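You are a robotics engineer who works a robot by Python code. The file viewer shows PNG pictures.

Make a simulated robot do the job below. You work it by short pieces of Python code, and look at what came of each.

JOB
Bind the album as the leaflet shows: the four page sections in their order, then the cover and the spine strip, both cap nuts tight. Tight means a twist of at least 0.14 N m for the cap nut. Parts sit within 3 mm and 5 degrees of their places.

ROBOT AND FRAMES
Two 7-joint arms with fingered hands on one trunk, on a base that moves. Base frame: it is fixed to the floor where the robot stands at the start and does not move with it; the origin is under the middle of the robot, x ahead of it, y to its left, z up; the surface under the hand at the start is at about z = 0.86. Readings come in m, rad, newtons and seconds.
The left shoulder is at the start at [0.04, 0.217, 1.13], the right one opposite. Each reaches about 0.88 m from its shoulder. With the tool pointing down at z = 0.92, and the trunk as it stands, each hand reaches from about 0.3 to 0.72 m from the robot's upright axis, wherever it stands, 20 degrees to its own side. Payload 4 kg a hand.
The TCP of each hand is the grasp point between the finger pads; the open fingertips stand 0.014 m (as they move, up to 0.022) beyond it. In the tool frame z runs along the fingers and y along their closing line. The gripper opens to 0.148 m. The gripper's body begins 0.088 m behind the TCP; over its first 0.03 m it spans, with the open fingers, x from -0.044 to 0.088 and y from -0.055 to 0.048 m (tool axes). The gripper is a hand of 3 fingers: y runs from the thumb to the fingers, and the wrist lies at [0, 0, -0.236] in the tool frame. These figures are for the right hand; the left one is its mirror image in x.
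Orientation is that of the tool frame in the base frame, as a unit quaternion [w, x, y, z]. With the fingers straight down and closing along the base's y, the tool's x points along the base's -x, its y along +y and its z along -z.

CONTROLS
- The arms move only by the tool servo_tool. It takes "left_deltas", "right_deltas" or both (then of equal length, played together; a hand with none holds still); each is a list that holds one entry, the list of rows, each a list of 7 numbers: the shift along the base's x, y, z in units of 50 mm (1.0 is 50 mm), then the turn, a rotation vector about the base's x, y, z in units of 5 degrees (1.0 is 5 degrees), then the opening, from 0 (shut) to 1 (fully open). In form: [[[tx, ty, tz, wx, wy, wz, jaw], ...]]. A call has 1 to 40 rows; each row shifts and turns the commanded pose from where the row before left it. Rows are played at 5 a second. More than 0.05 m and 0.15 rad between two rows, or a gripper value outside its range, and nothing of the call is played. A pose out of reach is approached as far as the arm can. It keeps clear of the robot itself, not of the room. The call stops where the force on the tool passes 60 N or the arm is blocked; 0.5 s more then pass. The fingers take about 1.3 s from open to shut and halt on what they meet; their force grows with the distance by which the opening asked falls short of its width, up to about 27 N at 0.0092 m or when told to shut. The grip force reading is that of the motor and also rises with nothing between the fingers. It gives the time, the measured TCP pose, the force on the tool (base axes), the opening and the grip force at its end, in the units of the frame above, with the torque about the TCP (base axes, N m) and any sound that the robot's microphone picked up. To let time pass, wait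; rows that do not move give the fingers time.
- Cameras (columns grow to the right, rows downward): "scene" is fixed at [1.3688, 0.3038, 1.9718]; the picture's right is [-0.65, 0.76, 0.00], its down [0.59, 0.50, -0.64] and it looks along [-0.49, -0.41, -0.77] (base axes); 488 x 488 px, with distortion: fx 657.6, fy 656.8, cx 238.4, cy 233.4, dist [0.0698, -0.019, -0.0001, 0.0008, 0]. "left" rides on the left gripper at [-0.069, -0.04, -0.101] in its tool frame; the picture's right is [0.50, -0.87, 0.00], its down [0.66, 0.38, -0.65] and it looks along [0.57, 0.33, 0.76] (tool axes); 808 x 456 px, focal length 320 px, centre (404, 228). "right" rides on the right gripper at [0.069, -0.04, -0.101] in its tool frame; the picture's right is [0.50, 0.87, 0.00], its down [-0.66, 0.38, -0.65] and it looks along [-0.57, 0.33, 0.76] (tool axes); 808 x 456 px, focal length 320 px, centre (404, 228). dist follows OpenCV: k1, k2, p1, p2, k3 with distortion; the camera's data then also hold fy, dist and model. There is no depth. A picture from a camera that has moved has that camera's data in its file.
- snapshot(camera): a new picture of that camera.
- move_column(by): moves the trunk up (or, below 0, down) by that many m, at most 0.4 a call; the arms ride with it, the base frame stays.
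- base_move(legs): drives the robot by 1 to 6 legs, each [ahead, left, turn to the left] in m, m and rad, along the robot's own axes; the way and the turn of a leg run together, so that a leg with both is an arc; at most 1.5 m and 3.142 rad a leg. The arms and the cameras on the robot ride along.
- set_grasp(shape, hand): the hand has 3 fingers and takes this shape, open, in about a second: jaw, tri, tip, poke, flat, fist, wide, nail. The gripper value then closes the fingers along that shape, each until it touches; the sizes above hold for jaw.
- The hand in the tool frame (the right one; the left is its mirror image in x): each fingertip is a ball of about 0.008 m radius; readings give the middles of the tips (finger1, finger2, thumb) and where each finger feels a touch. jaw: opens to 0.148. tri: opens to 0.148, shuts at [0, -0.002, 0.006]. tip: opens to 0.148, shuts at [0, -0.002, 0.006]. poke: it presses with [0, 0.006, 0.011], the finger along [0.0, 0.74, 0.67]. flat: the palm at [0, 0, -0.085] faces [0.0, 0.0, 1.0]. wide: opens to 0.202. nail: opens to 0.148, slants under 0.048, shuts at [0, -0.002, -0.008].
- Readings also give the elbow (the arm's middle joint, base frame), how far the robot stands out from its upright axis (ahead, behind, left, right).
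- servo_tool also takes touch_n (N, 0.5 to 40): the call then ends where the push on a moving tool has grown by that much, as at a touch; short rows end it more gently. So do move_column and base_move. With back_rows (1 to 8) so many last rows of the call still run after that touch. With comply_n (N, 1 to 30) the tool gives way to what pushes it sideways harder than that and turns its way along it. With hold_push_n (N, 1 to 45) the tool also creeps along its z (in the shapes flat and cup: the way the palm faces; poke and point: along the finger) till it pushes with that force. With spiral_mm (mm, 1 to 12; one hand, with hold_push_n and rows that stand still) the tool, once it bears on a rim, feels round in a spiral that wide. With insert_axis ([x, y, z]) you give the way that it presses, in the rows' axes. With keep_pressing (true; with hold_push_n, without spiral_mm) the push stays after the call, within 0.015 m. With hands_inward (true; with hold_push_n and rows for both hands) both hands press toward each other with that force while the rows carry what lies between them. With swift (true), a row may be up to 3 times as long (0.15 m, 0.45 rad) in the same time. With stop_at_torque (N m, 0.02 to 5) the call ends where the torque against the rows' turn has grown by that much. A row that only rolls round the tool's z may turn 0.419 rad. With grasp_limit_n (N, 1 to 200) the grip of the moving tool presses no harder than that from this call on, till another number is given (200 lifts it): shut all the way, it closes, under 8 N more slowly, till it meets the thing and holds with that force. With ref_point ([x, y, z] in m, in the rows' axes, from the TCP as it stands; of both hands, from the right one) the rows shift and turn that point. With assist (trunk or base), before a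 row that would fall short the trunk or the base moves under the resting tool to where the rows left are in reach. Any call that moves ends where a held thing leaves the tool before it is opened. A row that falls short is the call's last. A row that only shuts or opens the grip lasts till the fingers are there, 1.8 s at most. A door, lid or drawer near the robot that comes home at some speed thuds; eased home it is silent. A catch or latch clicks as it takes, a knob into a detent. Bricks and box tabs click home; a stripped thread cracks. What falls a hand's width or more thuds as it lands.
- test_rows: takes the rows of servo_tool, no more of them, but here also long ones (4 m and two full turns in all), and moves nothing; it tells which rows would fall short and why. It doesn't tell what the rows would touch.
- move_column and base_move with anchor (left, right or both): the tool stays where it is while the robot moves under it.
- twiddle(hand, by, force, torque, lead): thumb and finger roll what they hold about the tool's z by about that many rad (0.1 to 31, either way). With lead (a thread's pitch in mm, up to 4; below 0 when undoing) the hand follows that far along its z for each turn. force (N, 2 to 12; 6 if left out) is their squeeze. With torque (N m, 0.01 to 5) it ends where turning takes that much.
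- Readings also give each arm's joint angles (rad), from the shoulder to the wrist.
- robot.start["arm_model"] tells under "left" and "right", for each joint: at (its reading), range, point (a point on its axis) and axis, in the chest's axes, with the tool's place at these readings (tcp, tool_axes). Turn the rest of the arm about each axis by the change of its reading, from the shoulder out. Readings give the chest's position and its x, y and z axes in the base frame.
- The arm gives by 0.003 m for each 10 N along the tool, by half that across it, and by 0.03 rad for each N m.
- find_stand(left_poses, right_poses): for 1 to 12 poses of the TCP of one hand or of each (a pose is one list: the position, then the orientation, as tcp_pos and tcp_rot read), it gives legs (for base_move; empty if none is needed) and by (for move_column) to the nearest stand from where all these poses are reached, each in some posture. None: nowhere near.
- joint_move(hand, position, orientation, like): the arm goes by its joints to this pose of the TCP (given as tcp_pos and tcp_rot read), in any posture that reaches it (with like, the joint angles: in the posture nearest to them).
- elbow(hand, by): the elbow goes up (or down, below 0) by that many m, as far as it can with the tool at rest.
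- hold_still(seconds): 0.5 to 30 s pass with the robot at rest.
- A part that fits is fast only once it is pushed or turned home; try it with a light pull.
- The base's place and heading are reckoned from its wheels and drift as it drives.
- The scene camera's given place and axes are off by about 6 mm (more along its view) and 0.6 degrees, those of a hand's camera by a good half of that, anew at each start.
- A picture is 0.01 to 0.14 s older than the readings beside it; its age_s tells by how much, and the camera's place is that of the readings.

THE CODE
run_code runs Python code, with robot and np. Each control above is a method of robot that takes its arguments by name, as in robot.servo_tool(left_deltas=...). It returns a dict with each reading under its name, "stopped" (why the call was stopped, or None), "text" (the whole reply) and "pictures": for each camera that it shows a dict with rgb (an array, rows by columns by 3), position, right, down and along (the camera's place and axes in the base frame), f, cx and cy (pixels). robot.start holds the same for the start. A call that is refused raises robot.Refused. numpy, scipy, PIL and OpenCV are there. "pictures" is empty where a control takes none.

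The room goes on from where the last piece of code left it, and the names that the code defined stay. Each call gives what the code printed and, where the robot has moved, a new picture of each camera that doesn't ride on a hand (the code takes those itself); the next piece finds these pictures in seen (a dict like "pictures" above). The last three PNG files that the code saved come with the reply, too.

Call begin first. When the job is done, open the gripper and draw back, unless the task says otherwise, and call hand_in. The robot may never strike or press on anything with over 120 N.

Request:
begin()

```text
The code runs in /workdir/runs/start0.
time_s: 0.0
left_tcp_pos: [0.4532, -0.0051, 1.1625]
left_tcp_rot: [-0.001, -0.002, 1.0, 0.0]
left_force: [-0.1, 0.1, -0.5]
left_wrist_torque: [-0.01, 0.0, -0.04]
left_width: 0.1476
left_finger_force: 0.1
left_shape: jaw
left_fingertips: [[-0.0717, 0.0412, 0.0057], [0.0711, 0.0405, 0.0058], [0.0003, -0.0822, 0.0063]]
left_joint angles: [2.238, 0.161, -1.703, 1.384, -1.62, 2.065, -1.052]
left_elbow: [0.3294, 0.2479, 1.352]
right_tcp_pos: [0.3823, -0.3556, 1.128]
right_tcp_rot: [0.0, 0.001, 1.0, 0.001]
right_force: [-0.2, -0.2, -0.5]
right_wrist_torque: [-0.02, -0.02, 0.0]
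right_width: 0.148
right_finger_force: 0.0
right_shape: jaw
right_fingertips: [[0.0711, 0.041, 0.0062], [-0.0705, 0.0405, 0.0067], [-0.0005, -0.0824, 0.0056]]
right_joint angles: [-0.206, 2.361, 0.384, 1.876, -1.33, 1.709, 1.541]
right_elbow: [0.1237, -0.4668, 1.386]
trunk travel left (down, up): [-0.3, 0.206]
robot x, y, heading: [0.0001, 0.0021, -0.001]
stands out: [0.548, 0.276, 0.311, 0.548]
chest position: [0.0038, -0.0021, 1.128]
chest axes: [[1.0, 0.0, -0.0038], [0.0, 1.0, 0.0015], [0.0038, -0.0015, 1.0]]
at 0 s; pictures: scene
```

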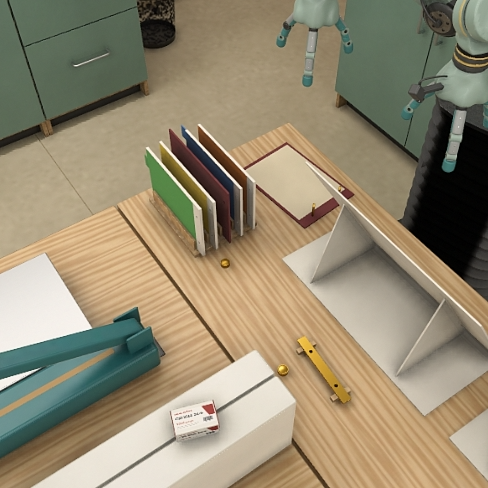

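```python
from PIL import Image
import json, cv2
print({k:(v if k not in ('pictures','text') else None) for k,v in robot.start.items()})
def save(p,name,scale=1):
    im=Image.fromarray(p['rgb'])
    if scale!=1: im=im.resize((int(im.width*scale),int(im.height*scale)),Image.LANCZOS)
    im.save(name)
def snap(c):
    r=robot.snapshot(camera=c)
    return r['pictures'][c]
L=snap('left');R=snap('right');S=snap('scene')
save(L,'l.png',1.5);save(R,'r.png',1.5);save(S,'s.png',2.5)
for p in (L,R,S): print({k:v for k,v in p.items() if k!='rgb'})
```

```text
{'stopped': None, 'text': None, 'time_s': 0.0, 'left_tcp_pos': [0.4532, -0.0051, 1.1625], 'left_tcp_rot': [-0.001, -0.002, 1.0, 0.0], 'left_force': [-0.1, 0.1, -0.5], 'left_wrist_torque': [-0.01, 0.0, -0.04], 'left_width': 0.1476, 'left_finger_force': 0.1, 'left_shape': 'jaw', 'left_fingertips': [[-0.0717, 0.0412, 0.0057], [0.0711, 0.0405, 0.0058], [0.0003, -0.0822, 0.0063]], 'left_joint angles': [2.238, 0.161, -1.703, 1.384, -1.62, 2.065, -1.052], 'left_elbow': [0.3294, 0.2479, 1.352], 'right_tcp_pos': [0.3823, -0.3556, 1.128], 'right_tcp_rot': [0.0, 0.001, 1.0, 0.001], 'right_force': [-0.2, -0.2, -0.5], 'right_wrist_torque': [-0.02, -0.02, 0.0], 'right_width': 0.148, 'right_finger_force': 0.0, 'right_shape': 'jaw', 'right_fingertips': [[0.0711, 0.041, 0.0062], [-0.0705, 0.0405, 0.0067], [-0.0005, -0.0824, 0.0056]], 'right_joint angles': [-0.206, 2.361, 0.384, 1.876, -1.33, 1.709, 1.541], 'right_elbow': [0.1237, -0.4668, 1.386], 'trunk travel left (down, up)': [-0.3, 0.206], 'robot x, y, heading': [0.0001, 0.0021, -0.001], 'stands out': [0.548, 0.276, 0.311, 0.548], 'chest position': [0.0038, -0.0021, 1.128], 'chest axes': [[1.0, 0.0, -0.0038], [0.0, 1.0, 0.0015], [0.0038, -0.0015, 1.0]], 'pictures': None, 'arm_model': {'left':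 {'at': [2.23786, 0.16127, -1.70414, 1.38352, -1.62036, 2.06403, -1.05226], 'range': [[-1.15192, 2.96706], [-0.40143, 2.56563], [-2.56563, 2.56563], [0.03491, 2.51327], [-2.86234, 2.86234], [-2.86234, 2.86234], [-3.00197, 3.00197]], 'point': [[0.0357, 0.1481, 0.0007], [0.0357, 0.2183, 0.0006], [0.1205, 0.236, 0.0678], [0.3244, 0.2478, 0.2245], [0.3769, 0.1753, 0.2525], [0.4426, -0.0006, 0.2733], [0.443, -0.0008, 0.2183]], 'axis': [[0.0, -1.0, 0.0015], [-0.6216, 0.0012, 0.7833], [-0.7732, -0.1615, -0.6133], [0.5994, 0.13, -0.7899], [-0.3475, 0.9311, -0.1105], [0.4241, 0.7549, 0.5003], [-0.0067, 0.0035, 1.0]], 'slides': [False, False, False, False, False, False, False], 'tcp': [0.4442, -0.0014, 0.0377], 'tool_axes': [[-1.0, -0.0024, -0.0067], [-0.0023, 1.0, -0.0036], [0.0067, -0.0035, -1.0]]}, 'right': {'at': [-0.2056, 2.36091, 0.38362, 1.87675, -1.33064, 1.70798, 1.5406], 'range': [[-1.15192, 2.96706], [-0.40143, 2.56563], [-2.56563, 2.56563], [0.03491, 2.51327], [-2.86234, 2.86234], [-2.86234, 2.86234], [-3.00197, 3.00197]], 'point': [[0.0357, -0.1447, 0.0012], [0.0357, -0.2149, 0.0013], [0.0514, -0.2919, 0.0777], [0.1167, -0.4635, 0.258], [0.2071, -0.4399, 0.2661], [0.3722, -0.352, 0.2394], [0.3726, -0.3521, 0.1844]], 'axis': [[0.0, -1.0, 0.0015], [-0.9797, 0.0003, 0.2005], [0.1424, -0.7027, 0.6971], [-0.2359, 0.6598, 0.7134], [0.8737, 0.4654, -0.1415], [0.0307, 0.8649, -0.5011], [0.0078, -0.0013, -1.0]], 'slides': [False, False, False, False, False, False, False], 'tcp': [0.374, -0.3523, 0.0037], 'tool_axes': [[-1.0, 0.0007, -0.0078], [0.0007, 1.0, -0.0013], [0.0078, -0.0013, -1.0]]}}}
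{'position': array([ 0.5228, -0.0439,  1.2627]), 'right': array([-0.4975, -0.8675, -0.0015]), 'down': array([-0.6566,  0.3753,  0.6542]), 'along': array([-0.567 ,  0.3264, -0.7563]), 'f': 319.9, 'cx': 404.0, 'cy': 228.0, 'age_s': 0.108}
{'position': array([ 0.3129, -0.3958,  1.2283]), 'right': array([-0.4996,  0.8663,  0.0013]), 'down': array([0.6546, 0.3766, 0.6555]), 'along': array([ 0.5673,  0.3283, -0.7552]), 'f': 319.9, 'cx': 404.0, 'cy': 228.0, 'age_s': 0.125}
{'position': array([1.3688, 0.3038, 1.9718]), 'right': array([-0.6452,  0.764 ,  0.    ]), 'down': array([ 0.5877,  0.4963, -0.639 ]), 'along': array([-0.4882, -0.4123, -0.7692]), 'f': 657.6, 'cx': 238.4, 'cy': 233.4, 'fy': 656.8, 'dist': array([ 0.0698, -0.019 , -0.0001,  0.0008,  0.    ]), 'model': 'radial', 'age_s': 0.109}
at 0 s; pictures: l.png, r.png, s.png
```

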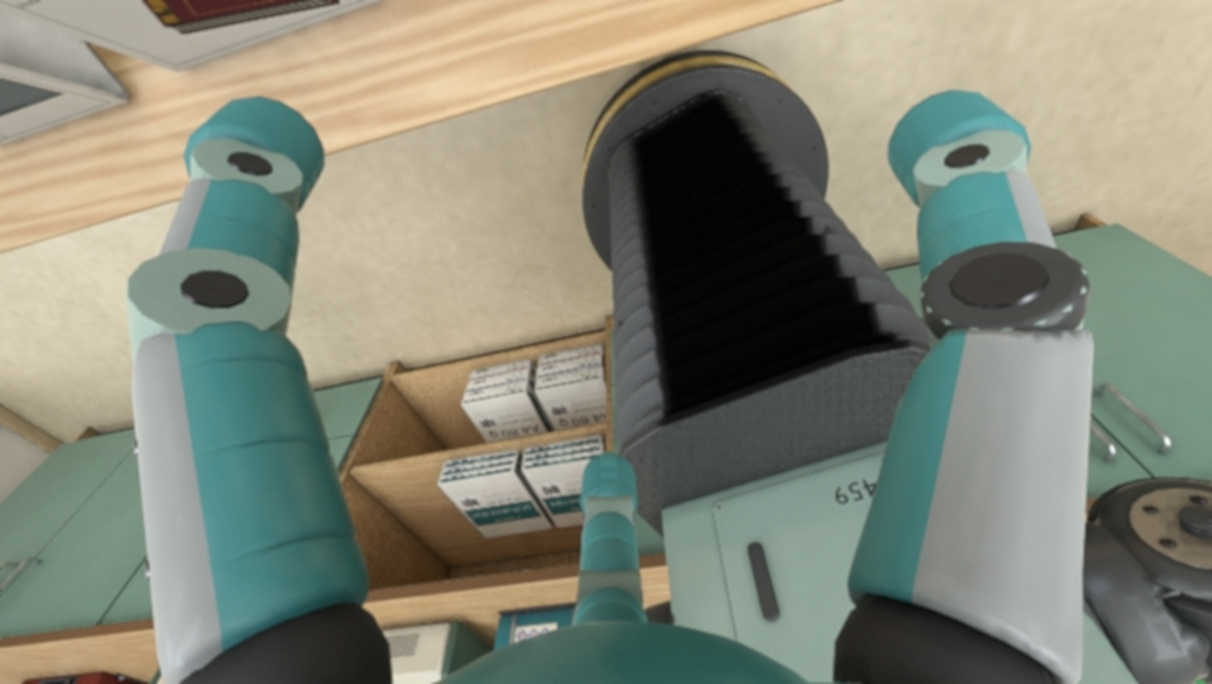

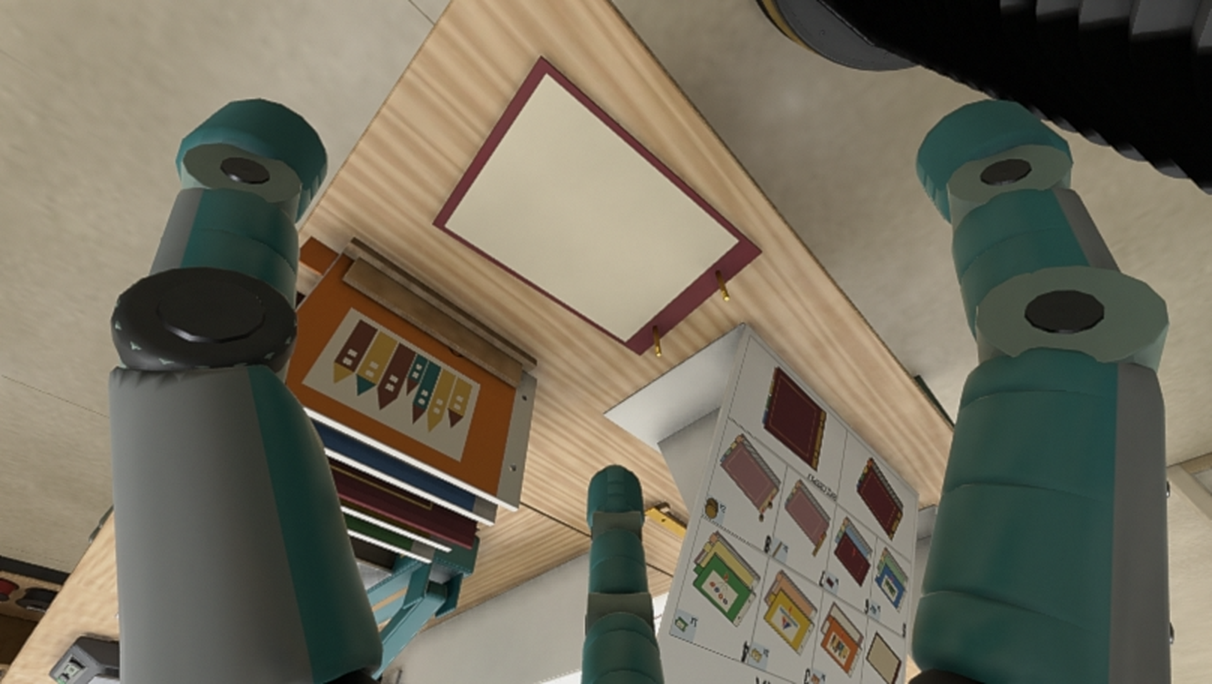

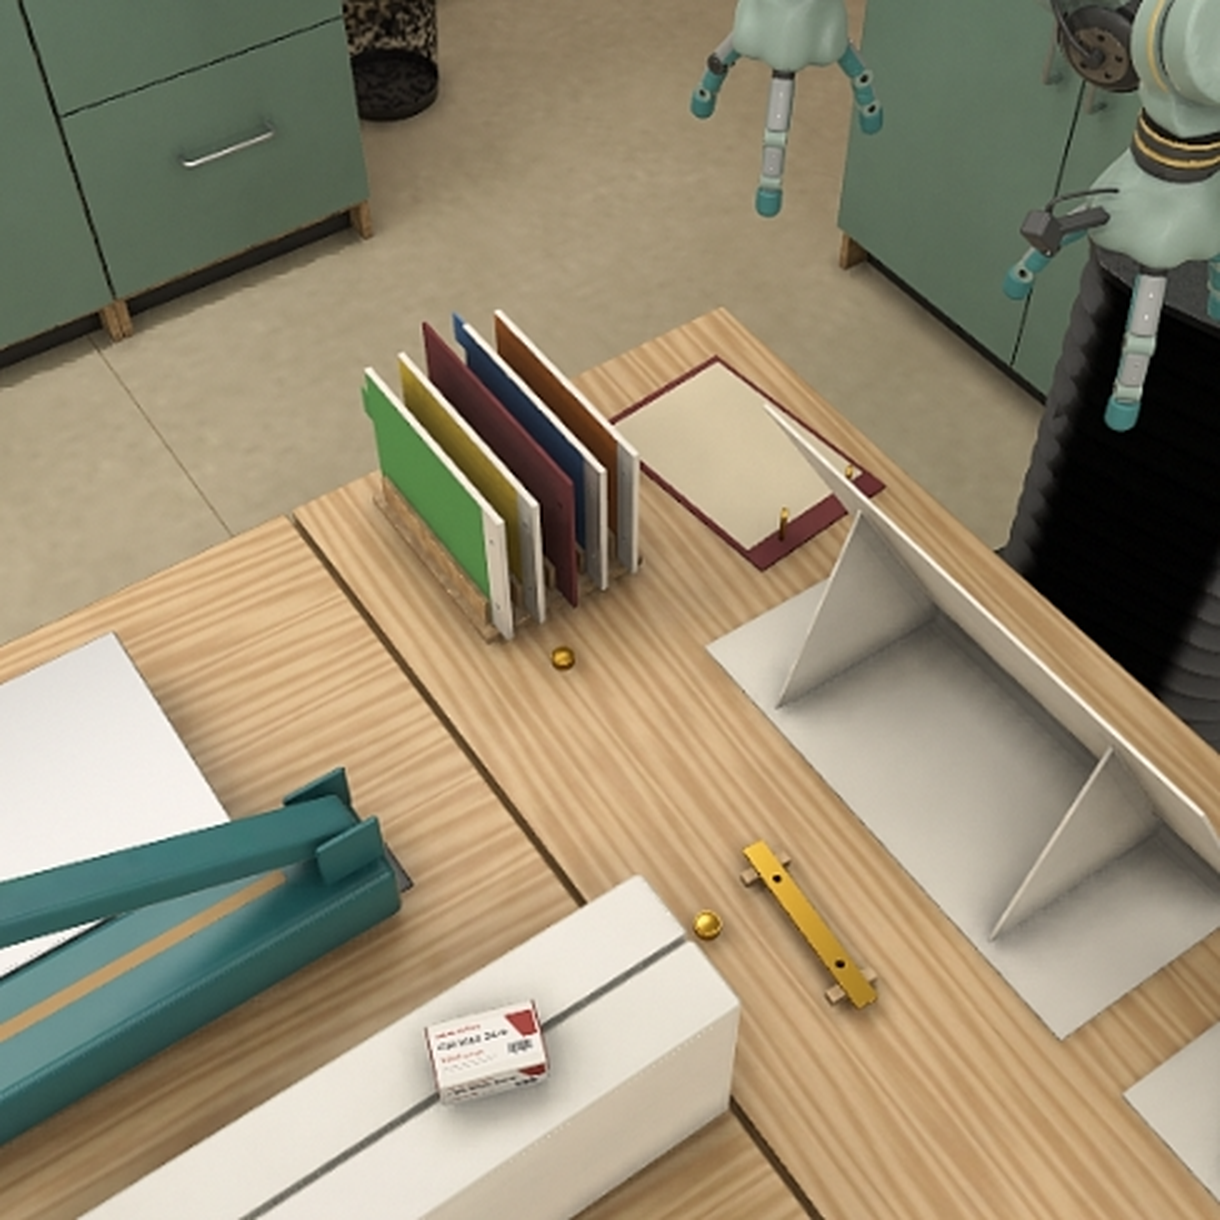

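```python
from scipy.spatial.transform import Rotation as Rot
def ray(p,u,v):
    if 'dist' in p:
        K=np.array([[p['f'],0,p['cx']],[0,p['fy'],p['cy']],[0,0,1]])
        x,y=cv2.undistortPoints(np.array([[[u,v]]],float),K,np.array(p['dist'])).ravel()
    else:
        x,y=(u-p['cx'])/p['f'],(v-p['cy'])/p['f']
    d=p['along']+x*p['right']+y*p['down']
    return np.array(p['position']),d/np.linalg.norm(d)
def onz(p,u,v,z=0.86):
    o,d=ray(p,u,v); return o+d*(z-o[2])/d[2]
def proj(p,X):
    X=np.atleast_2d(X)-p['position']
    x=X@p['right']/(X@p['along']); y=X@p['down']/(X@p['along'])
    if 'dist' in p:
        k1,k2,p1,p2,k3=p['dist']; r2=x*x+y*y; c=1+k1*r2+k2*r2*r2
        x,y=x*c+2*p1*x*y+p2*(r2+2*x*x), y*c+p1*(r2+2*y*y)+2*p2*x*y
        return np.c_[p['cx']+p['f']*x,p['cy']+p['fy']*y]
    return np.c_[p['cx']+p['f']*x,p['cy']+p['f']*y]
def tri(obs):
    A=np.zeros((3,3));b=np.zeros(3);rs=[]
    for p,u,v in obs:
        o,d=ray(p,u,v);M=np.eye(3)-np.outer(d,d);A+=M;b+=M@o;rs.append((o,M))
    X=np.linalg.solve(A,b)
    return X,[round(float(np.linalg.norm(M@(X-o))),4) for o,M in rs]
np.set_printoptions(precision=4,suppress=True)
S0,R0,L0=S,R,L
for n,(u,v) in dict(c1=(716,356),c2=(885,487),c3=(763,570),nut1=(563,658),nut2=(707,925),h1=(777,878),h2=(840,964),stand1=(707,648),stand2=(1062,1037),tab=(722,308),rack1=(490,643),rack2=(375,500),rack3=(642,565)).items():
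    print(n,onz(S,u/2.5,v/2.5))
for n,(u,v) in dict(c1=(541,57),c2=(761,251),c3=(640,355),c4=(433,224),st=(604,412),st2=(744,323)).items():
    print(n,onz(R,u/1.5,v/1.5))
print('c1',tri([(S,716/2.5,356/2.5),(R,541/1.5,57/1.5)]))
print('c2',tri([(S,885/2.5,487/2.5),(R,761/1.5,251/1.5)]))
print('c3',tri([(S,763/2.5,570/2.5),(R,640/1.5,355/1.5)]))
print('post',tri([(S,785/2.5,510/2.5),(R,659/1.5,354/1.5)]))
print('orange top',tri([(S,637/2.5,455/2.5),(R,517/1.5,510/1.5)]))
print('leaf top', onz(S,765/2.5,405/2.5,1.1),onz(S,765/2.5,405/2.5,1.15))
```

```text
c1 [ 0.3621 -0.3907  0.86  ]
c2 [ 0.4029 -0.1633  0.86  ]
c3 [ 0.556  -0.1893  0.86  ]
nut1 [ 0.744  -0.2605  0.86  ]
nut2 [ 0.8635 -0.0144  0.86  ]
h1 [0.7976 0.0021 0.86  ]
h2 [0.8254 0.0792 0.86  ]
stand1 [ 0.6568 -0.1739  0.86  ]
stand2 [0.7698 0.2302 0.86  ]
tab [ 0.3013 -0.4298  0.86  ]
rack1 [ 0.772  -0.3186  0.86  ]
rack2 [ 0.7178 -0.5112  0.86  ]
rack3 [ 0.6205 -0.2747  0.86  ]
c1 [ 0.3921 -0.3999  0.86  ]
c2 [ 0.431  -0.1709  0.86  ]
c3 [ 0.5874 -0.1961  0.86  ]
c4 [ 0.5485 -0.4266  0.86  ]
st [ 0.6842 -0.1838  0.86  ]
st2 [ 0.5005 -0.1305  0.86  ]
c1 (array([ 0.3826, -0.3899,  0.878 ]), [0.0112, 0.0112])
c2 (array([ 0.4213, -0.1666,  0.8698]), [0.0117, 0.0117])
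c3 (array([ 0.5719, -0.1931,  0.8726]), [0.0115, 0.0115])
post (array([ 0.5335, -0.2009,  0.9121]), [0.0109, 0.0109])
orange top (array([ 0.6477, -0.2736,  1.0261]), [0.0092, 0.0092])
leaf top [ 0.5987 -0.1792  1.1   ] [ 0.6429 -0.1515  1.15  ]
at 0 s; pictures: none, as the robot has not moved
```

```python
last=robot.start
def Q2R(q): return Rot.from_quat([q[1],q[2],q[3],q[0]])
def R2Q(r):
    x,y,z,w=r.as_quat(); return [w,x,y,z]
def pose(h,r=None):
    r=r or last
    return np.array(r[h+'_tcp_pos']),Q2R(r[h+'_tcp_rot'])
JAW={'left':1.0,'right':1.0}
def brief(r,h):
    print(h,'t',r['time_s'],'pos',r[h+'_tcp_pos'],'q',r[h+'_tcp_rot'],'F',r[h+'_force'],'T',r[h+'_wrist_torque'],'w',r[h+'_width'],'gf',r[h+'_finger_force'],'stop',r['stopped'])
def mkrows(dp,drv,jaw,step=0.03,rstep=0.12,n=None):
    n=n or int(max(1,np.ceil(np.linalg.norm(dp)/step),np.ceil(np.linalg.norm(drv)/rstep)))
    return [list(map(float,list(np.array(dp)/n/0.05)+list(np.degrees(drv)/n/5)+[jaw])) for _ in range(n)]
def servo(h,rows,quiet=False,**kw):
    global last
    for i in range(0,len(rows),40):
        r=robot.servo_tool(**{h+'_deltas':[rows[i:i+40]]},**kw)
        last=r
        if r['stopped']: break
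    JAW[h]=rows[-1][6]
    if not quiet: brief(r,h)
    return r
def goto(h,p=None,R=None,jaw=None,step=0.03,rstep=0.12,test=False,quiet=False,**kw):
    p0,R0_=pose(h)
    dp=np.zeros(3) if p is None else np.array(p)-p0
    drv=np.zeros(3) if R is None else (R*R0_.inv()).as_rotvec()
    rows=mkrows(dp,drv,JAW[h] if jaw is None else jaw,step,rstep)
    if test:
        t=robot.test_rows(**{h+'_deltas':[rows[:40]]}); print(t['text']); return t
    return servo(h,rows,quiet=quiet,**kw)
def rel(h,dp=(0,0,0),drv=(0,0,0),jaw=None,step=0.03,rstep=0.12,n=None,quiet=False,**kw):
    return servo(h,mkrows(np.array(dp,float),np.array(drv,float),JAW[h] if jaw is None else jaw,step,rstep,n),quiet=quiet,**kw)
DOWN=Rot.from_quat([0,1,0,0])
def Rz(d): return Rot.from_euler('z',d,degrees=True)
def Ry(d): return Rot.from_euler('y',d,degrees=True)
def Rx(d): return Rot.from_euler('x',d,degrees=True)
goto('left',[0.36,0.30,1.2],test=True)
r=goto('left',[0.36,0.30,1.2])
print(r['text'])
goto('right',[0.36,-0.02,1.15],Ry(-15)*Rz(-30)*DOWN,test=True)
```

```text
every row is in reach
left fingertips at the last pose, as now bent (base frame): [[0.429, 0.342, 1.195], [0.287, 0.342, 1.195], [0.358, 0.219, 1.195]]
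left t 3.4 pos [0.359, 0.302, 1.1994] q [-0.001, -0.002, 1.0, 0.0] F [0.7, 0.2, 0.6] T [0.0, 0.01, -0.02] w 0.1476 gf 0.0 stop None
time_s: 3.4
left_tcp_pos: [0.359, 0.302, 1.1994]
left_tcp_rot: [-0.001, -0.002, 1.0, 0.0]
left_force: [0.7, 0.2, 0.6]
left_wrist_torque: [0.0, 0.01, -0.02]
left_width: 0.1476
left_finger_force: 0.0
left_shape: jaw
left_fingertips: [[-0.0717, 0.0412, 0.0057], [0.0711, 0.0405, 0.0058], [0.0003, -0.0822, 0.0063]]
left_joint angles: [2.615, 0.916, -1.963, 1.822, -1.768, 2.389, -1.581]
left_elbow: [0.1715, 0.4905, 1.335]
right_tcp_pos: [0.382, -0.3536, 1.1281]
right_tcp_rot: [0.0, 0.001, 1.0, 0.001]
right_force: [0.5, -0.2, -0.4]
right_wrist_torque: [0.0, 0.0, 0.01]
right_width: 0.148
right_finger_force: 0.0
right_shape: jaw
right_fingertips: [[0.0711, 0.041, 0.0062], [-0.0705, 0.0405, 0.0067], [-0.0005, -0.0824, 0.0056]]
right_joint angles: [-0.209, 2.361, 0.384, 1.874, -1.33, 1.709, 1.538]
right_elbow: [0.1225, -0.4648, 1.3844]
left joints allow a turn about the tool's z of: [1.396, -4.712]
trunk travel left (down, up): [-0.3, 0.206]
robot x, y, heading: [0.0001, 0.0021, -0.001]
stands out: [0.465, 0.276, 0.566, 0.546]
chest position: [0.0035, 0.0006, 1.1292]
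chest axes: [[1.0, 0.0, -0.003], [0.0, 1.0, -0.0001], [0.003, 0.0001, 1.0]]
right hand would fall short: row 9, 10, 11, 12 (row 9: joint 2 at its end (1 is at the shoulder); short by 0.009 m and 0.017 rad; another posture of the arm reaches the last pose; with assist the robot looks for a place from which the rows are in reach)
right fingertips at the last pose, as now bent (base frame): [[0.322, 0.05, 1.134], [0.44, -0.021, 1.166], [0.322, -0.092, 1.135]]
at 3 s; pictures: scene
```

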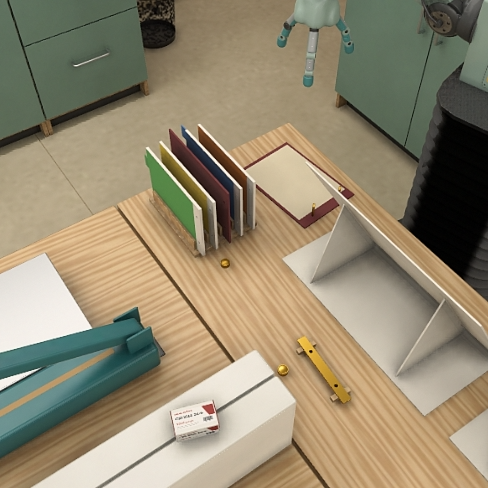

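```python
CAMR=np.array([[0.4996,0.8663,0.0],[-0.6546,0.3766,-0.6555],[-0.5673,0.3283,0.7552]]).T
def tilt(az,deg):
    # tilt the tool so that its fingers point toward azimuth az by deg
    a=np.radians(az); return Rot.from_rotvec(np.radians(deg)*np.array([np.sin(a),-np.cos(a),0]))
Rt=tilt(30,25)*DOWN
print(Rt.apply([0,0,1]))
goto('right',[0.45,-0.12,1.13],Rt,test=True)
```

```text
[ 0.366   0.2113 -0.9063]
every row is in reach
right fingertips at the last pose, as now bent (base frame): [[0.384, -0.076, 1.108], [0.516, -0.082, 1.16], [0.455, -0.199, 1.109]]
at 3 s; pictures: scene
```

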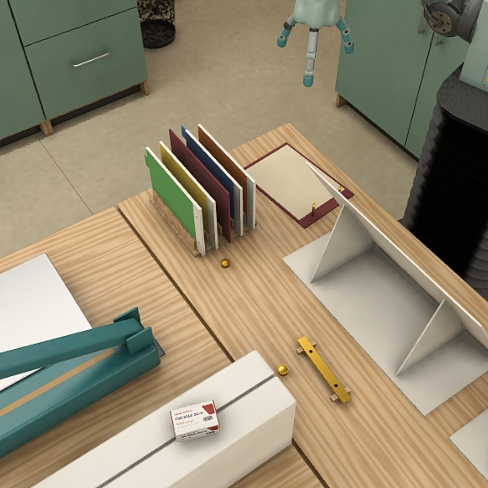

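```python
goto('right',[0.44,-0.12,1.13],Rt)
R1=snap('right')
def saveR(p,name,scale=1.5,rot=True,box=None):
    im=Image.fromarray(p['rgb'])
    if box: im=im.crop(box)
    im=im.resize((int(im.width*scale),int(im.height*scale)),Image.LANCZOS)
    if rot: im=im.rotate(180)
    im.save(name)
saveR(R1,'r.png',2)
```

```text
right t 6.4 pos [0.44, -0.1224, 1.1311] q [0.188, 0.0, 0.976, 0.108] F [-0.3, 0.4, -0.3] T [0.02, 0.01, 0.0] w 0.148 gf 0.1 stop None
at 6 s; pictures: scene, r.png
```

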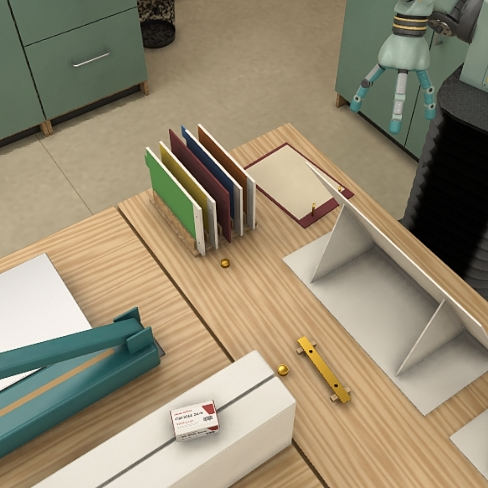

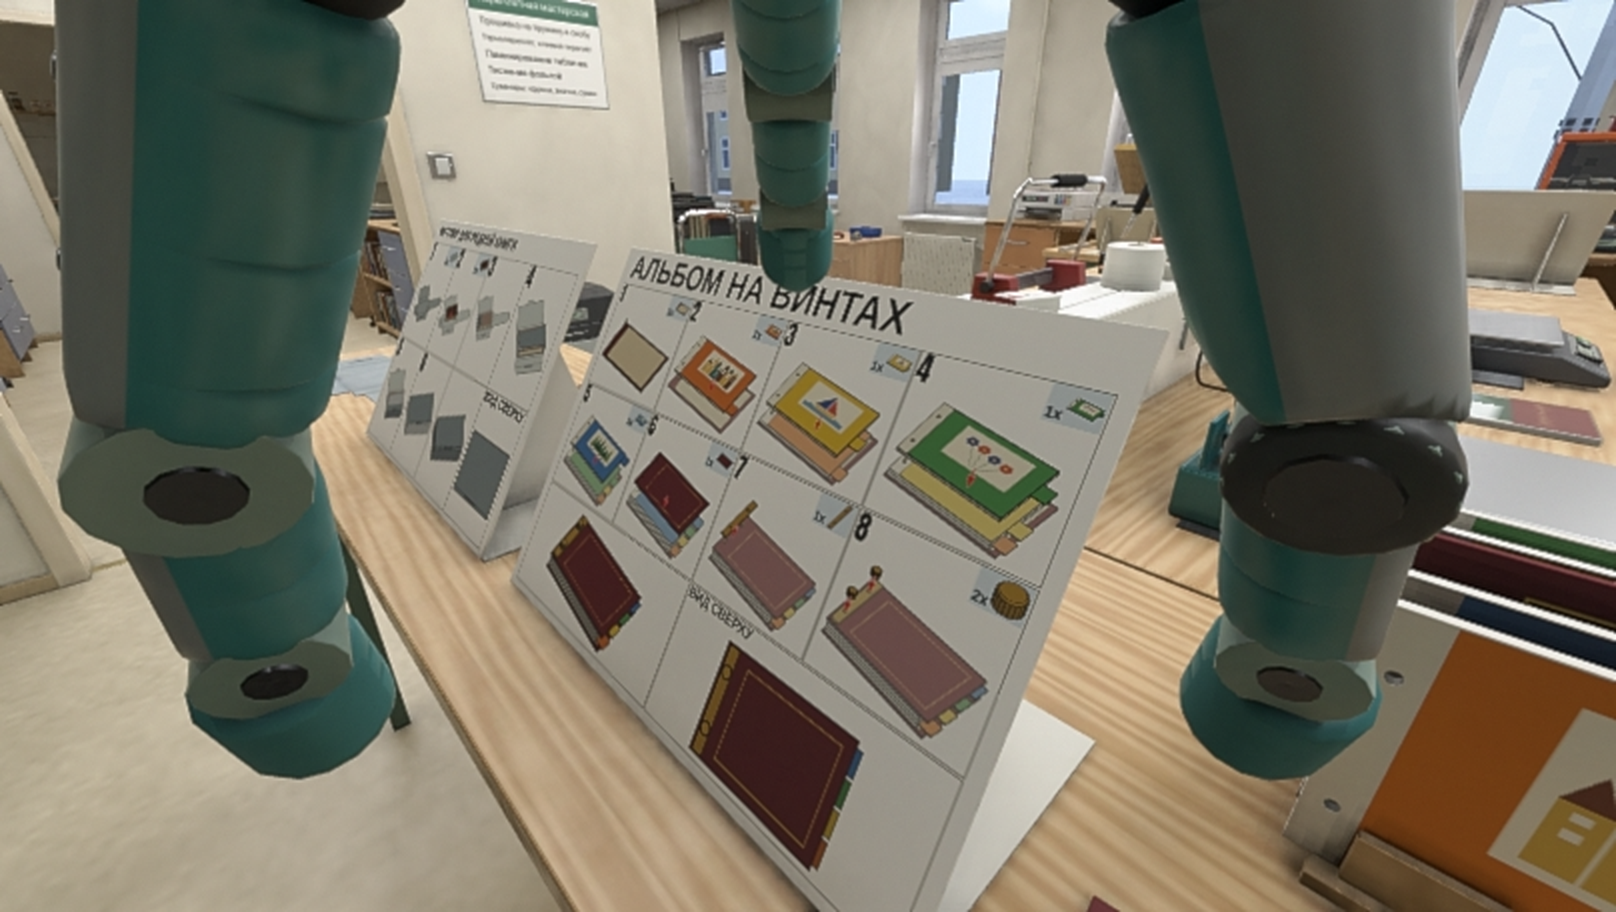

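```python
Rt2=Rz(-35)*Rt
t=goto('right',[0.47,0.03,1.12],Rt2,test=True)
```

```text
right hand would fall short: row 2, 3, 4, 5, 6 (row 2: joint 2 at its end (1 is at the shoulder); short by 0.012 m and 0.035 rad; another posture of the arm reaches the last pose; with assist the robot looks for a place from which the rows are in reach)
right fingertips at the last pose, as now bent (base frame): [[0.44, 0.106, 1.097], [0.545, 0.025, 1.15], [0.428, -0.036, 1.098]]
at 6 s; pictures: scene
```

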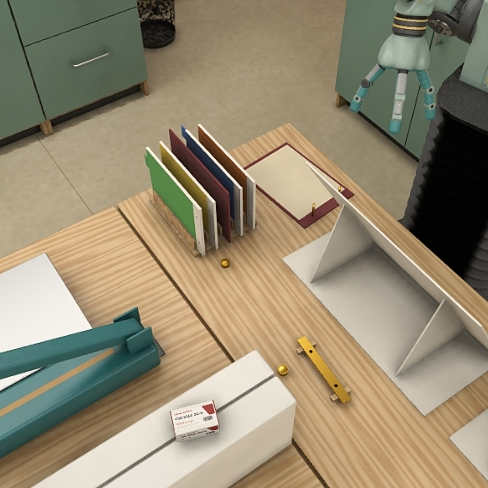

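```python
print(last['right_joint angles'],last['right_elbow'])
last=robot.elbow(hand='right',by=-0.15)
print(last['text'])
t=goto('right',[0.47,0.03,1.12],Rt2,test=True)
```

```text
[-0.546, 2.503, 1.016, 2.1, -1.436, 1.196, 2.498] [0.2149, -0.4151, 1.3836]
time_s: 8.0
left_tcp_pos: [0.3583, 0.3034, 1.1988]
left_tcp_rot: [-0.001, -0.002, 1.0, -0.001]
left_force: [0.1, -0.3, 0.1]
left_wrist_torque: [0.04, -0.01, 0.04]
left_width: 0.1476
left_finger_force: 0.2
left_shape: jaw
left_fingertips: [[-0.0717, 0.0412, 0.0057], [0.0711, 0.0405, 0.0058], [0.0003, -0.0822, 0.0063]]
left_joint angles: [2.616, 0.918, -1.962, 1.824, -1.768, 2.389, -1.581]
left_elbow: [0.1734, 0.4919, 1.336]
right_tcp_pos: [0.4403, -0.1228, 1.131]
right_tcp_rot: [0.188, 0.0, 0.976, 0.108]
right_force: [-1.0, 0.8, 1.3]
right_wrist_torque: [0.01, -0.02, 0.02]
right_width: 0.148
right_finger_force: 0.0
right_shape: jaw
right_fingertips: [[0.0711, 0.041, 0.0062], [-0.0705, 0.0405, 0.0067], [-0.0005, -0.0824, 0.0056]]
right_joint angles: [-1.15, 2.428, 1.829, 2.103, -1.998, 1.934, 2.4]
right_elbow: [0.3073, -0.4354, 1.2588]
right hand out of reach, approached as far as the arm can: row 1
trunk travel left (down, up): [-0.3, 0.206]
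robot x, y, heading: [0.0001, 0.0021, -0.001]
stands out: [0.519, 0.276, 0.567, 0.503]
chest position: [0.0046, -0.0002, 1.1286]
chest axes: [[1.0, -0.0001, -0.004], [0.0001, 1.0, -0.0004], [0.004, 0.0004, 1.0]]
right hand would fall short: row 2, 3, 4, 5, 6 (row 2: joint 2 at its end (1 is at the shoulder); short by 0.012 m and 0.052 rad; another posture of the arm reaches the last pose; with assist the robot looks for a place from which the rows are in reach)
right fingertips at the last pose, as now bent (base frame): [[0.44, 0.106, 1.097], [0.545, 0.026, 1.15], [0.428, -0.035, 1.098]]
at 8 s; pictures: scene
```

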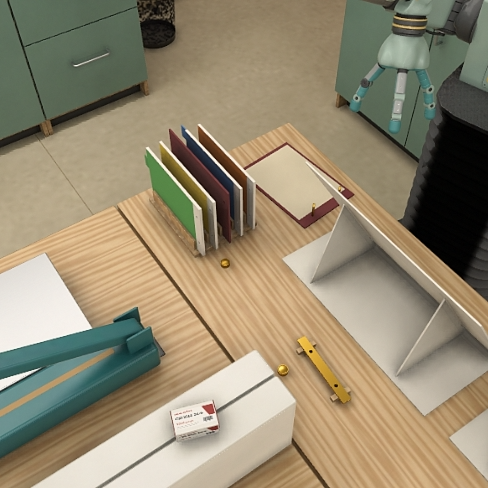

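```python
R2=snap('right')
def un(u,v,s=2,W=808,H=456): return (W-u/s-0.5,H-v/s-0.5)
src=np.float32([un(632,248),un(1168,330),un(962,778),un(512,580)])
# rectify using grid corners
src=np.float32([un(620,283),un(1140,395),un(962,778),un(552,482)])
dst=np.float32([[50,150],[1450,150],[1450,850],[50,850]])
Hm=cv2.getPerspectiveTransform(src,dst)
avg=R1['rgb']
Image.fromarray(cv2.warpPerspective(avg,Hm,(1500,1250),flags=cv2.INTER_CUBIC)).save('leaf.png')
for n,(u,v) in dict(cabR=(362,237),cabR2=(115,338),cabB=(850,268),bin=(385,118)).items(): print(n,onz(S,u/2.5,v/2.5,0))
print('table edge',onz(R0,450/1.5,0),onz(R0,300/1.5,230/1.5),onz(R0,30/1.5,640/1.5),onz(R0,612/1.5,0),onz(R0,950/1.5,430/1.5))
print('leaf top r',tri([(R1,*un(1168,330)),(S0,765/2.5,405/2.5)]))
print('leaf base',onz(R1,*un(512,580)),onz(R1,*un(1094,742)))
AM=robot.start['arm_model']
def fk(h,q,r=None):
    r=r or last
    m=AM[h]; pts=[np.array(p,float) for p in m['point']]; ax=[np.array(a,float)/np.linalg.norm(a) for a in m['axis']]
    Rr=np.eye(3);t=np.zeros(3);out=[]
    for i in range(7):
        out.append(Rr@pts[i]+t)
        Ri=Rot.from_rotvec(ax[i]*(q[i]-m['at'][i])).as_matrix()
        t=t+Rr@(pts[i]-Ri@pts[i]); Rr=Rr@Ri
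    T=np.array(m['tool_axes']).T
    return Rr@np.array(m['tcp'])+t,Rr@T,np.array(out)
for h in ('left','right'):
    p,Rm,o=fk(h,last[h+'_joint angles']); C=np.array(last['chest axes']).T;c=np.array(last['chest position'])
    print(C@p+c,last[h+'_tcp_pos'],(Rot.from_matrix(C@Rm)*pose(h)[1].inv()).as_rotvec(),C@o[3]+c,last[h+'_elbow'])
```

```text
cabR [-0.2467 -1.6369 -0.    ]
cabR2 [ 0.2345 -1.7668  0.    ]
cabB [-0.7641 -0.8841 -0.    ]
bin [-0.5435 -1.8702  0.    ]
table edge [ 0.3922 -0.4626  0.86  ] [ 0.6099 -0.5222  0.86  ] [ 1.9702 -0.8989  0.86  ] [ 0.3414 -0.3745  0.86  ] [0.5041 0.1958 0.86  ]
leaf top r (array([ 0.6223, -0.1717,  1.1291]), [0.0076, 0.0076])
leaf base [0.6155 0.2749 0.86  ] [ 0.6859 -0.1905  0.86  ]
[0.3539 0.3042 1.1999] [0.3583, 0.3034, 1.1988] [ 0.0004 -0.0037 -0.0031] [0.1728 0.4917 1.3337] [0.1734, 0.4919, 1.336]
[ 0.4348 -0.1208  1.1335] [0.4403, -0.1228, 1.131] [-0.0011 -0.0028  0.0012] [ 0.3066 -0.4319  1.2577] [0.3073, -0.4354, 1.2588]
at 8 s; pictures: leaf.png
```

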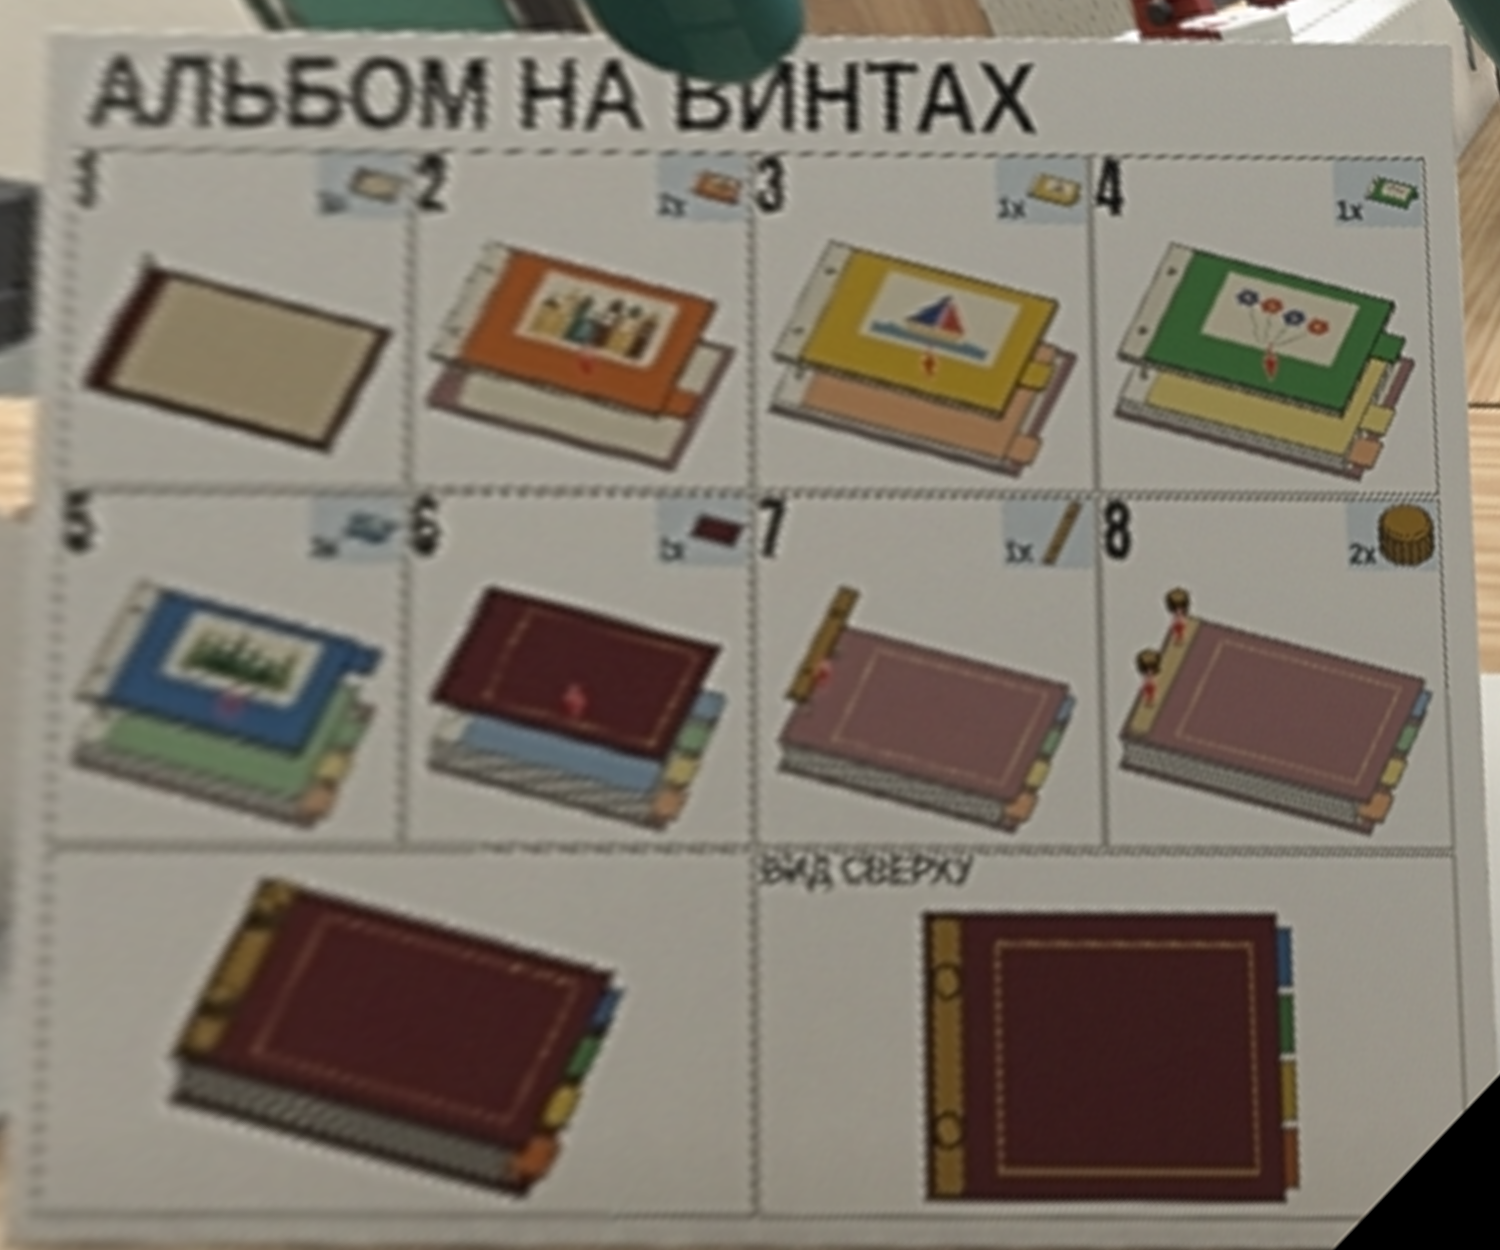

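```python
goto('right',[0.42,-0.25,1.2],DOWN)
last=robot.base_move(legs=[[-0.02,-0.62,0.0],[0,0,0.42]])
print(last['text'])
R=snap('right');L=snap('left');saveR(R,'r.png');saveR(L,'l.png')
```

```text
right t 9.6 pos [0.4196, -0.2476, 1.2003] q [0.0, -0.002, 1.0, 0.001] F [0.7, 0.2, -0.3] T [0.01, -0.01, 0.02] w 0.148 gf 0.0 stop None
time_s: 14.2
left_tcp_pos: [0.1803, -0.1968, 1.1991]
left_tcp_rot: [0.0, -0.218, 0.976, -0.001]
left_force: [0.0, -0.6, -0.7]
left_wrist_torque: [-0.03, -0.06, 0.0]
left_width: 0.1476
left_finger_force: 0.0
left_shape: jaw
left_fingertips: [[-0.0717, 0.0412, 0.0057], [0.0711, 0.0405, 0.0058], [0.0003, -0.0822, 0.0063]]
left_joint angles: [2.616, 0.92, -1.962, 1.824, -1.768, 2.389, -1.58]
left_elbow: [-0.0673, -0.1046, 1.3366]
right_tcp_pos: [0.4679, -0.6707, 1.2016]
right_tcp_rot: [0.0, -0.218, 0.976, -0.002]
right_force: [0.2, 0.9, 0.2]
right_wrist_torque: [-0.03, -0.01, -0.04]
right_width: 0.148
right_finger_force: 0.0
right_shape: jaw
right_fingertips: [[0.0711, 0.041, 0.0062], [-0.0705, 0.0405, 0.0067], [-0.0005, -0.0824, 0.0056]]
right_joint angles: [-0.695, 2.407, 1.276, 1.646, -1.773, 2.325, 1.613]
right_elbow: [0.3801, -0.9219, 1.3488]
trunk travel left (down, up): [-0.301, 0.205]
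robot x, y, heading: [-0.0168, -0.6245, 0.435]
stands out: [0.501, 0.276, 0.568, 0.514]
chest position: [-0.0135, -0.6192, 1.131]
chest axes: [[0.9069, 0.4214, -0.0033], [-0.4214, 0.9069, -0.0013], [0.0025, 0.0026, 1.0]]
at 14 s; pictures: scene, r.png, l.png
```

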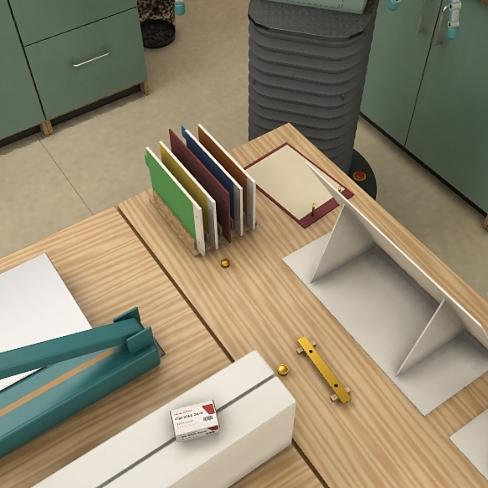

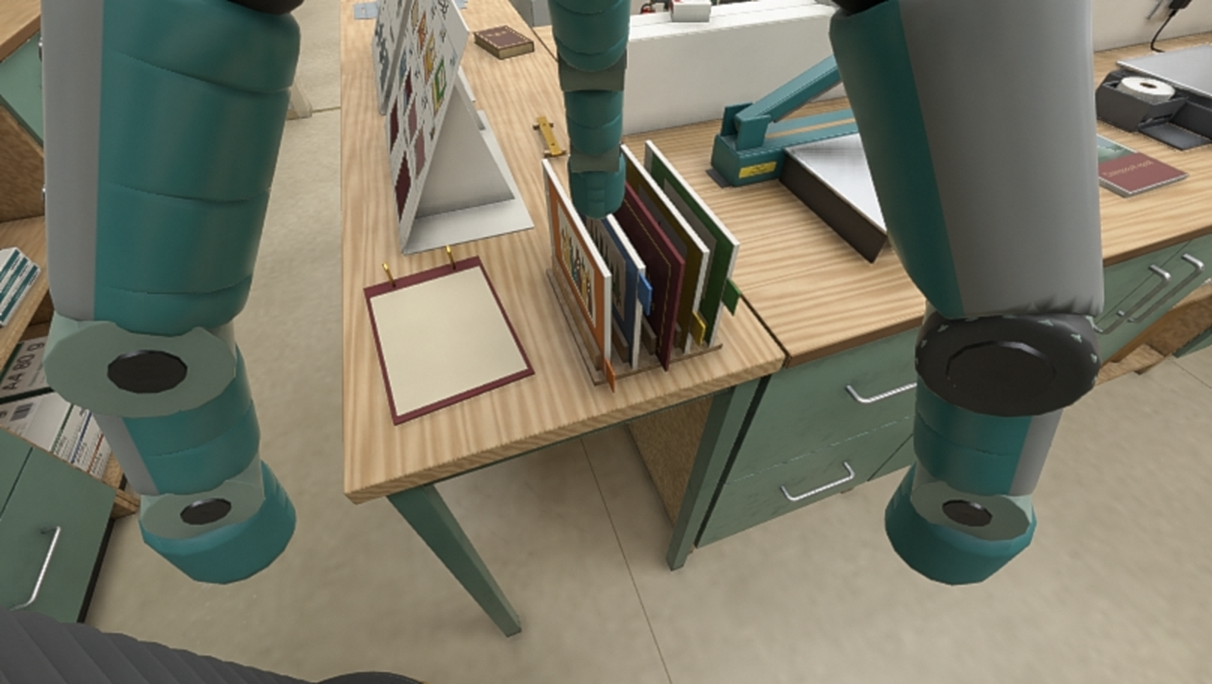

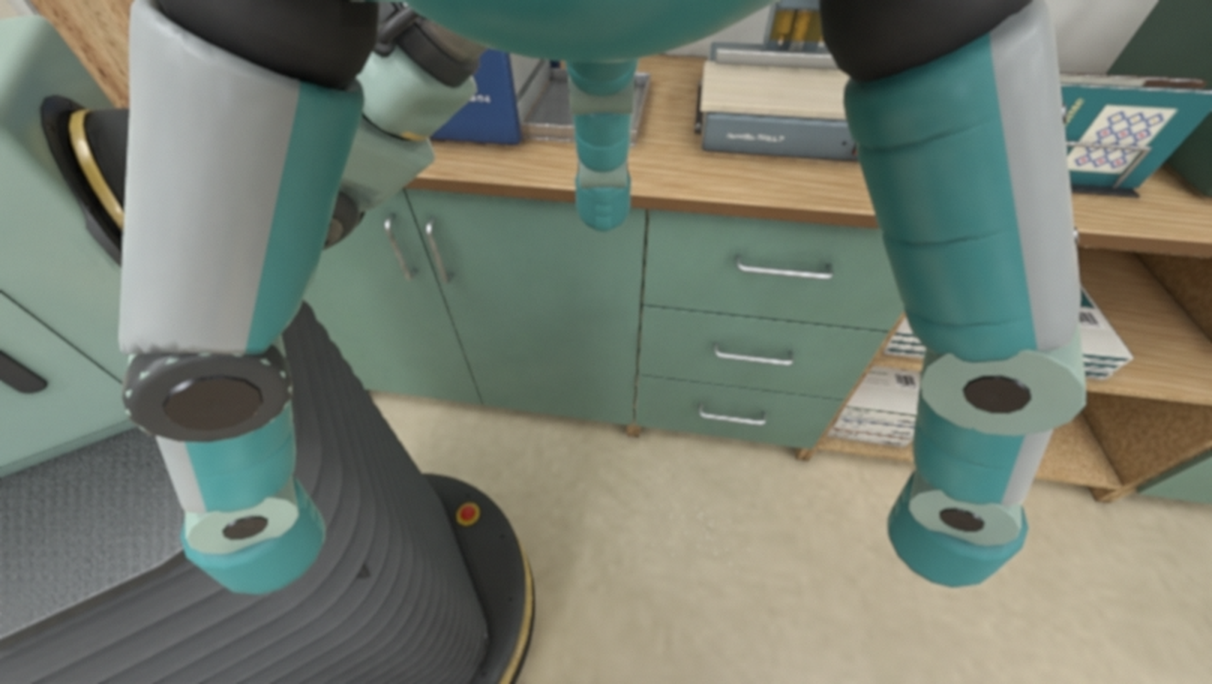

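```python
from scipy.optimize import least_squares
Rtop=R
def chest(r=None):
    r=r or last
    return np.array(r['chest position']),np.array(r['chest axes']).T
def ik(h,p,Rt,q0,dz=0,wreg=0.01,qref=None):
    c,C=chest(); c=c+[0,0,dz]
    pl=C.T@(np.array(p)-c); Rl=C.T@Rt.as_matrix()
    lo,hi=np.array(AM[h]['range']).T
    qref=q0 if qref is None else qref
    def f(q):
        pp,Rm,_=fk(h,q)
        return np.r_[(pp-pl)*5,Rot.from_matrix(Rm@Rl.T).as_rotvec(),wreg*(q-qref)]
    s=least_squares(f,np.clip(q0,lo+.03,hi-.03),bounds=(lo+.02,hi-.02),max_nfev=60)
    o=fk(h,s.x)[2]
    return s.x,np.linalg.norm(s.fun[:6]),C@o[3]+c,np.min(np.minimum(s.x-lo,hi-s.x))
def sols(h,p,Rt,n=30,dz=0,show=10):
    lo,hi=np.array(AM[h]['range']).T; out=[]
    rng=np.random.default_rng(0)
    for i in range(n):
        q0=lo+(hi-lo)*rng.random(7)
        q,e,el,m=ik(h,p,Rt,q0,dz,0.004,(lo+hi)/2)
        if e<0.01 and not any(np.abs(q-o[0]).max()<0.25 for o in out): out.append((q,e,el,m))
    out.sort(key=lambda o:-o[3])
    for o in out[:show]: print(np.round(o[0],2),'elbow',np.round(o[2],2),'margin %.2f'%o[3])
    return out
def frame(z,y):
    z=np.array(z,float);z/=np.linalg.norm(z);y=np.array(y,float);y-=z*(y@z);y/=np.linalg.norm(y)
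    return Rot.from_matrix(np.c_[np.cross(y,z),y,z])
def azv(a,el=0): 
    a,el=np.radians([a,el]); return np.array([np.cos(a)*np.cos(el),np.sin(a)*np.cos(el),np.sin(el)])
RA=frame(azv(75),azv(-15)); RC=frame(azv(80,-8),[0,0,-1])
print('A');sols('right',[0.60,-0.47,0.96],RA)
print('A2');sols('right',[0.73,-0.50,0.96],RA)
print('C');sols('right',[0.475,-0.395,0.92],RC)
for n,(u,v) in dict(c1=(394,424),c2=(364,289),c3=(479,256),c4=(535,374),tab=(346,495),tab2=(783,362),r1=(596,385),r2=(722,347),r3=(546,270)).items():
    print(n,onz(R,*un(u,v,1.5)))
```

```text
A
[ 1.31  0.89 -1.75  1.7   1.21  0.41  1.5 ] elbow [ 0.44 -0.94  1.06] margin 0.81
[ 1.09  0.89 -1.42  1.7   0.87  0.23  1.83] elbow [ 0.43 -0.95  1.02] margin 0.81
[ 0.57  0.62 -0.5   1.7   1.83 -0.56  0.91] elbow [ 0.36 -0.9   0.89] margin 0.81
[ 1.15  0.9  -1.51  1.7  -1.99 -0.27 -1.31] elbow [ 0.43 -0.94  1.03] margin 0.81
[ 0.47  0.34 -0.1   1.7   1.71 -1.01  1.03] elbow [ 0.33 -0.83  0.84] margin 0.74
[ 0.59  0.65 -0.55  1.7  -1.55  0.51 -2.52] elbow [ 0.37 -0.91  0.9 ] margin 0.48
[ 0.49  0.03  0.25  1.7   1.66 -1.48  1.08] elbow [ 0.3  -0.73  0.82] margin 0.43
[ 0.62 -0.24  0.62  1.7  -2.79  1.95  2.98] elbow [ 0.29 -0.64  0.85] margin 0.02
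[ 1.77 -0.23  2.55  1.7   0.31 -2.47 -0.06] elbow [ 0.41 -0.59  1.18] margin 0.02
[ 1.77 -0.23  2.55  1.7   1.53  2.47  1.16] elbow [ 0.41 -0.59  1.18] margin 0.02
A2
[ 0.79  0.35 -0.04  1.04  2.03 -1.22  0.65] elbow [ 0.4  -0.8   0.91] margin 0.75
[ 1.36  0.73 -1.8   1.04  0.41  0.78  2.27] elbow [ 0.46 -0.88  1.07] margin 0.73
[ 1.39  0.72 -1.87  1.04 -2.25 -0.81 -0.5 ] elbow [ 0.46 -0.88  1.07] margin 0.62
[ 1.21  0.74 -1.47  1.04  0.04  0.72  2.51] elbow [ 0.45 -0.89  1.03] margin 0.50
[ 0.9   0.02  0.69  1.04  1.58 -1.78  0.77] elbow [ 0.39 -0.7   0.93] margin 0.42
[ 1.41 -0.12  1.92  1.04  0.66 -2.24  0.4 ] elbow [ 0.43 -0.63  1.07] margin 0.28
[ 0.83  0.15  0.38  1.04 -2.29  1.55  2.98] elbow [ 0.39 -0.74  0.91] margin 0.02
[1.64 0.05 2.55 1.04 1.73 1.98 1.75] elbow [ 0.46 -0.68  1.13] margin 0.02
C
[ 1.16  0.76 -1.63  1.98 -0.46 -0.35 -1.3 ] elbow [ 0.44 -0.9   1.02] margin 0.54
[ 0.54  0.54 -0.72  1.98 -2.36  0.61 -0.28] elbow [ 0.35 -0.88  0.87] margin 0.51
[ 1.1   0.76 -1.55  1.98  2.64  0.33  1.52] elbow [ 0.44 -0.9   1.  ] margin 0.23
[ 0.38  0.3  -0.38  1.98  1.29 -0.98  2.96] elbow [ 0.29 -0.82  0.82] margin 0.04
c1 [ 0.3906 -0.3952  0.86  ]
c2 [ 0.4268 -0.1695  0.86  ]
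c3 [ 0.5823 -0.1932  0.86  ]
c4 [ 0.545  -0.4219  0.86  ]
tab [ 0.3274 -0.4454  0.86  ]
tab2 [ 0.7925 -0.5712  0.86  ]
r1 [ 0.5938 -0.4743  0.86  ]
r2 [ 0.7497 -0.5139  0.86  ]
r3 [ 0.6458 -0.2733  0.86  ]
at 14 s; pictures: none, as the robot has not moved
```

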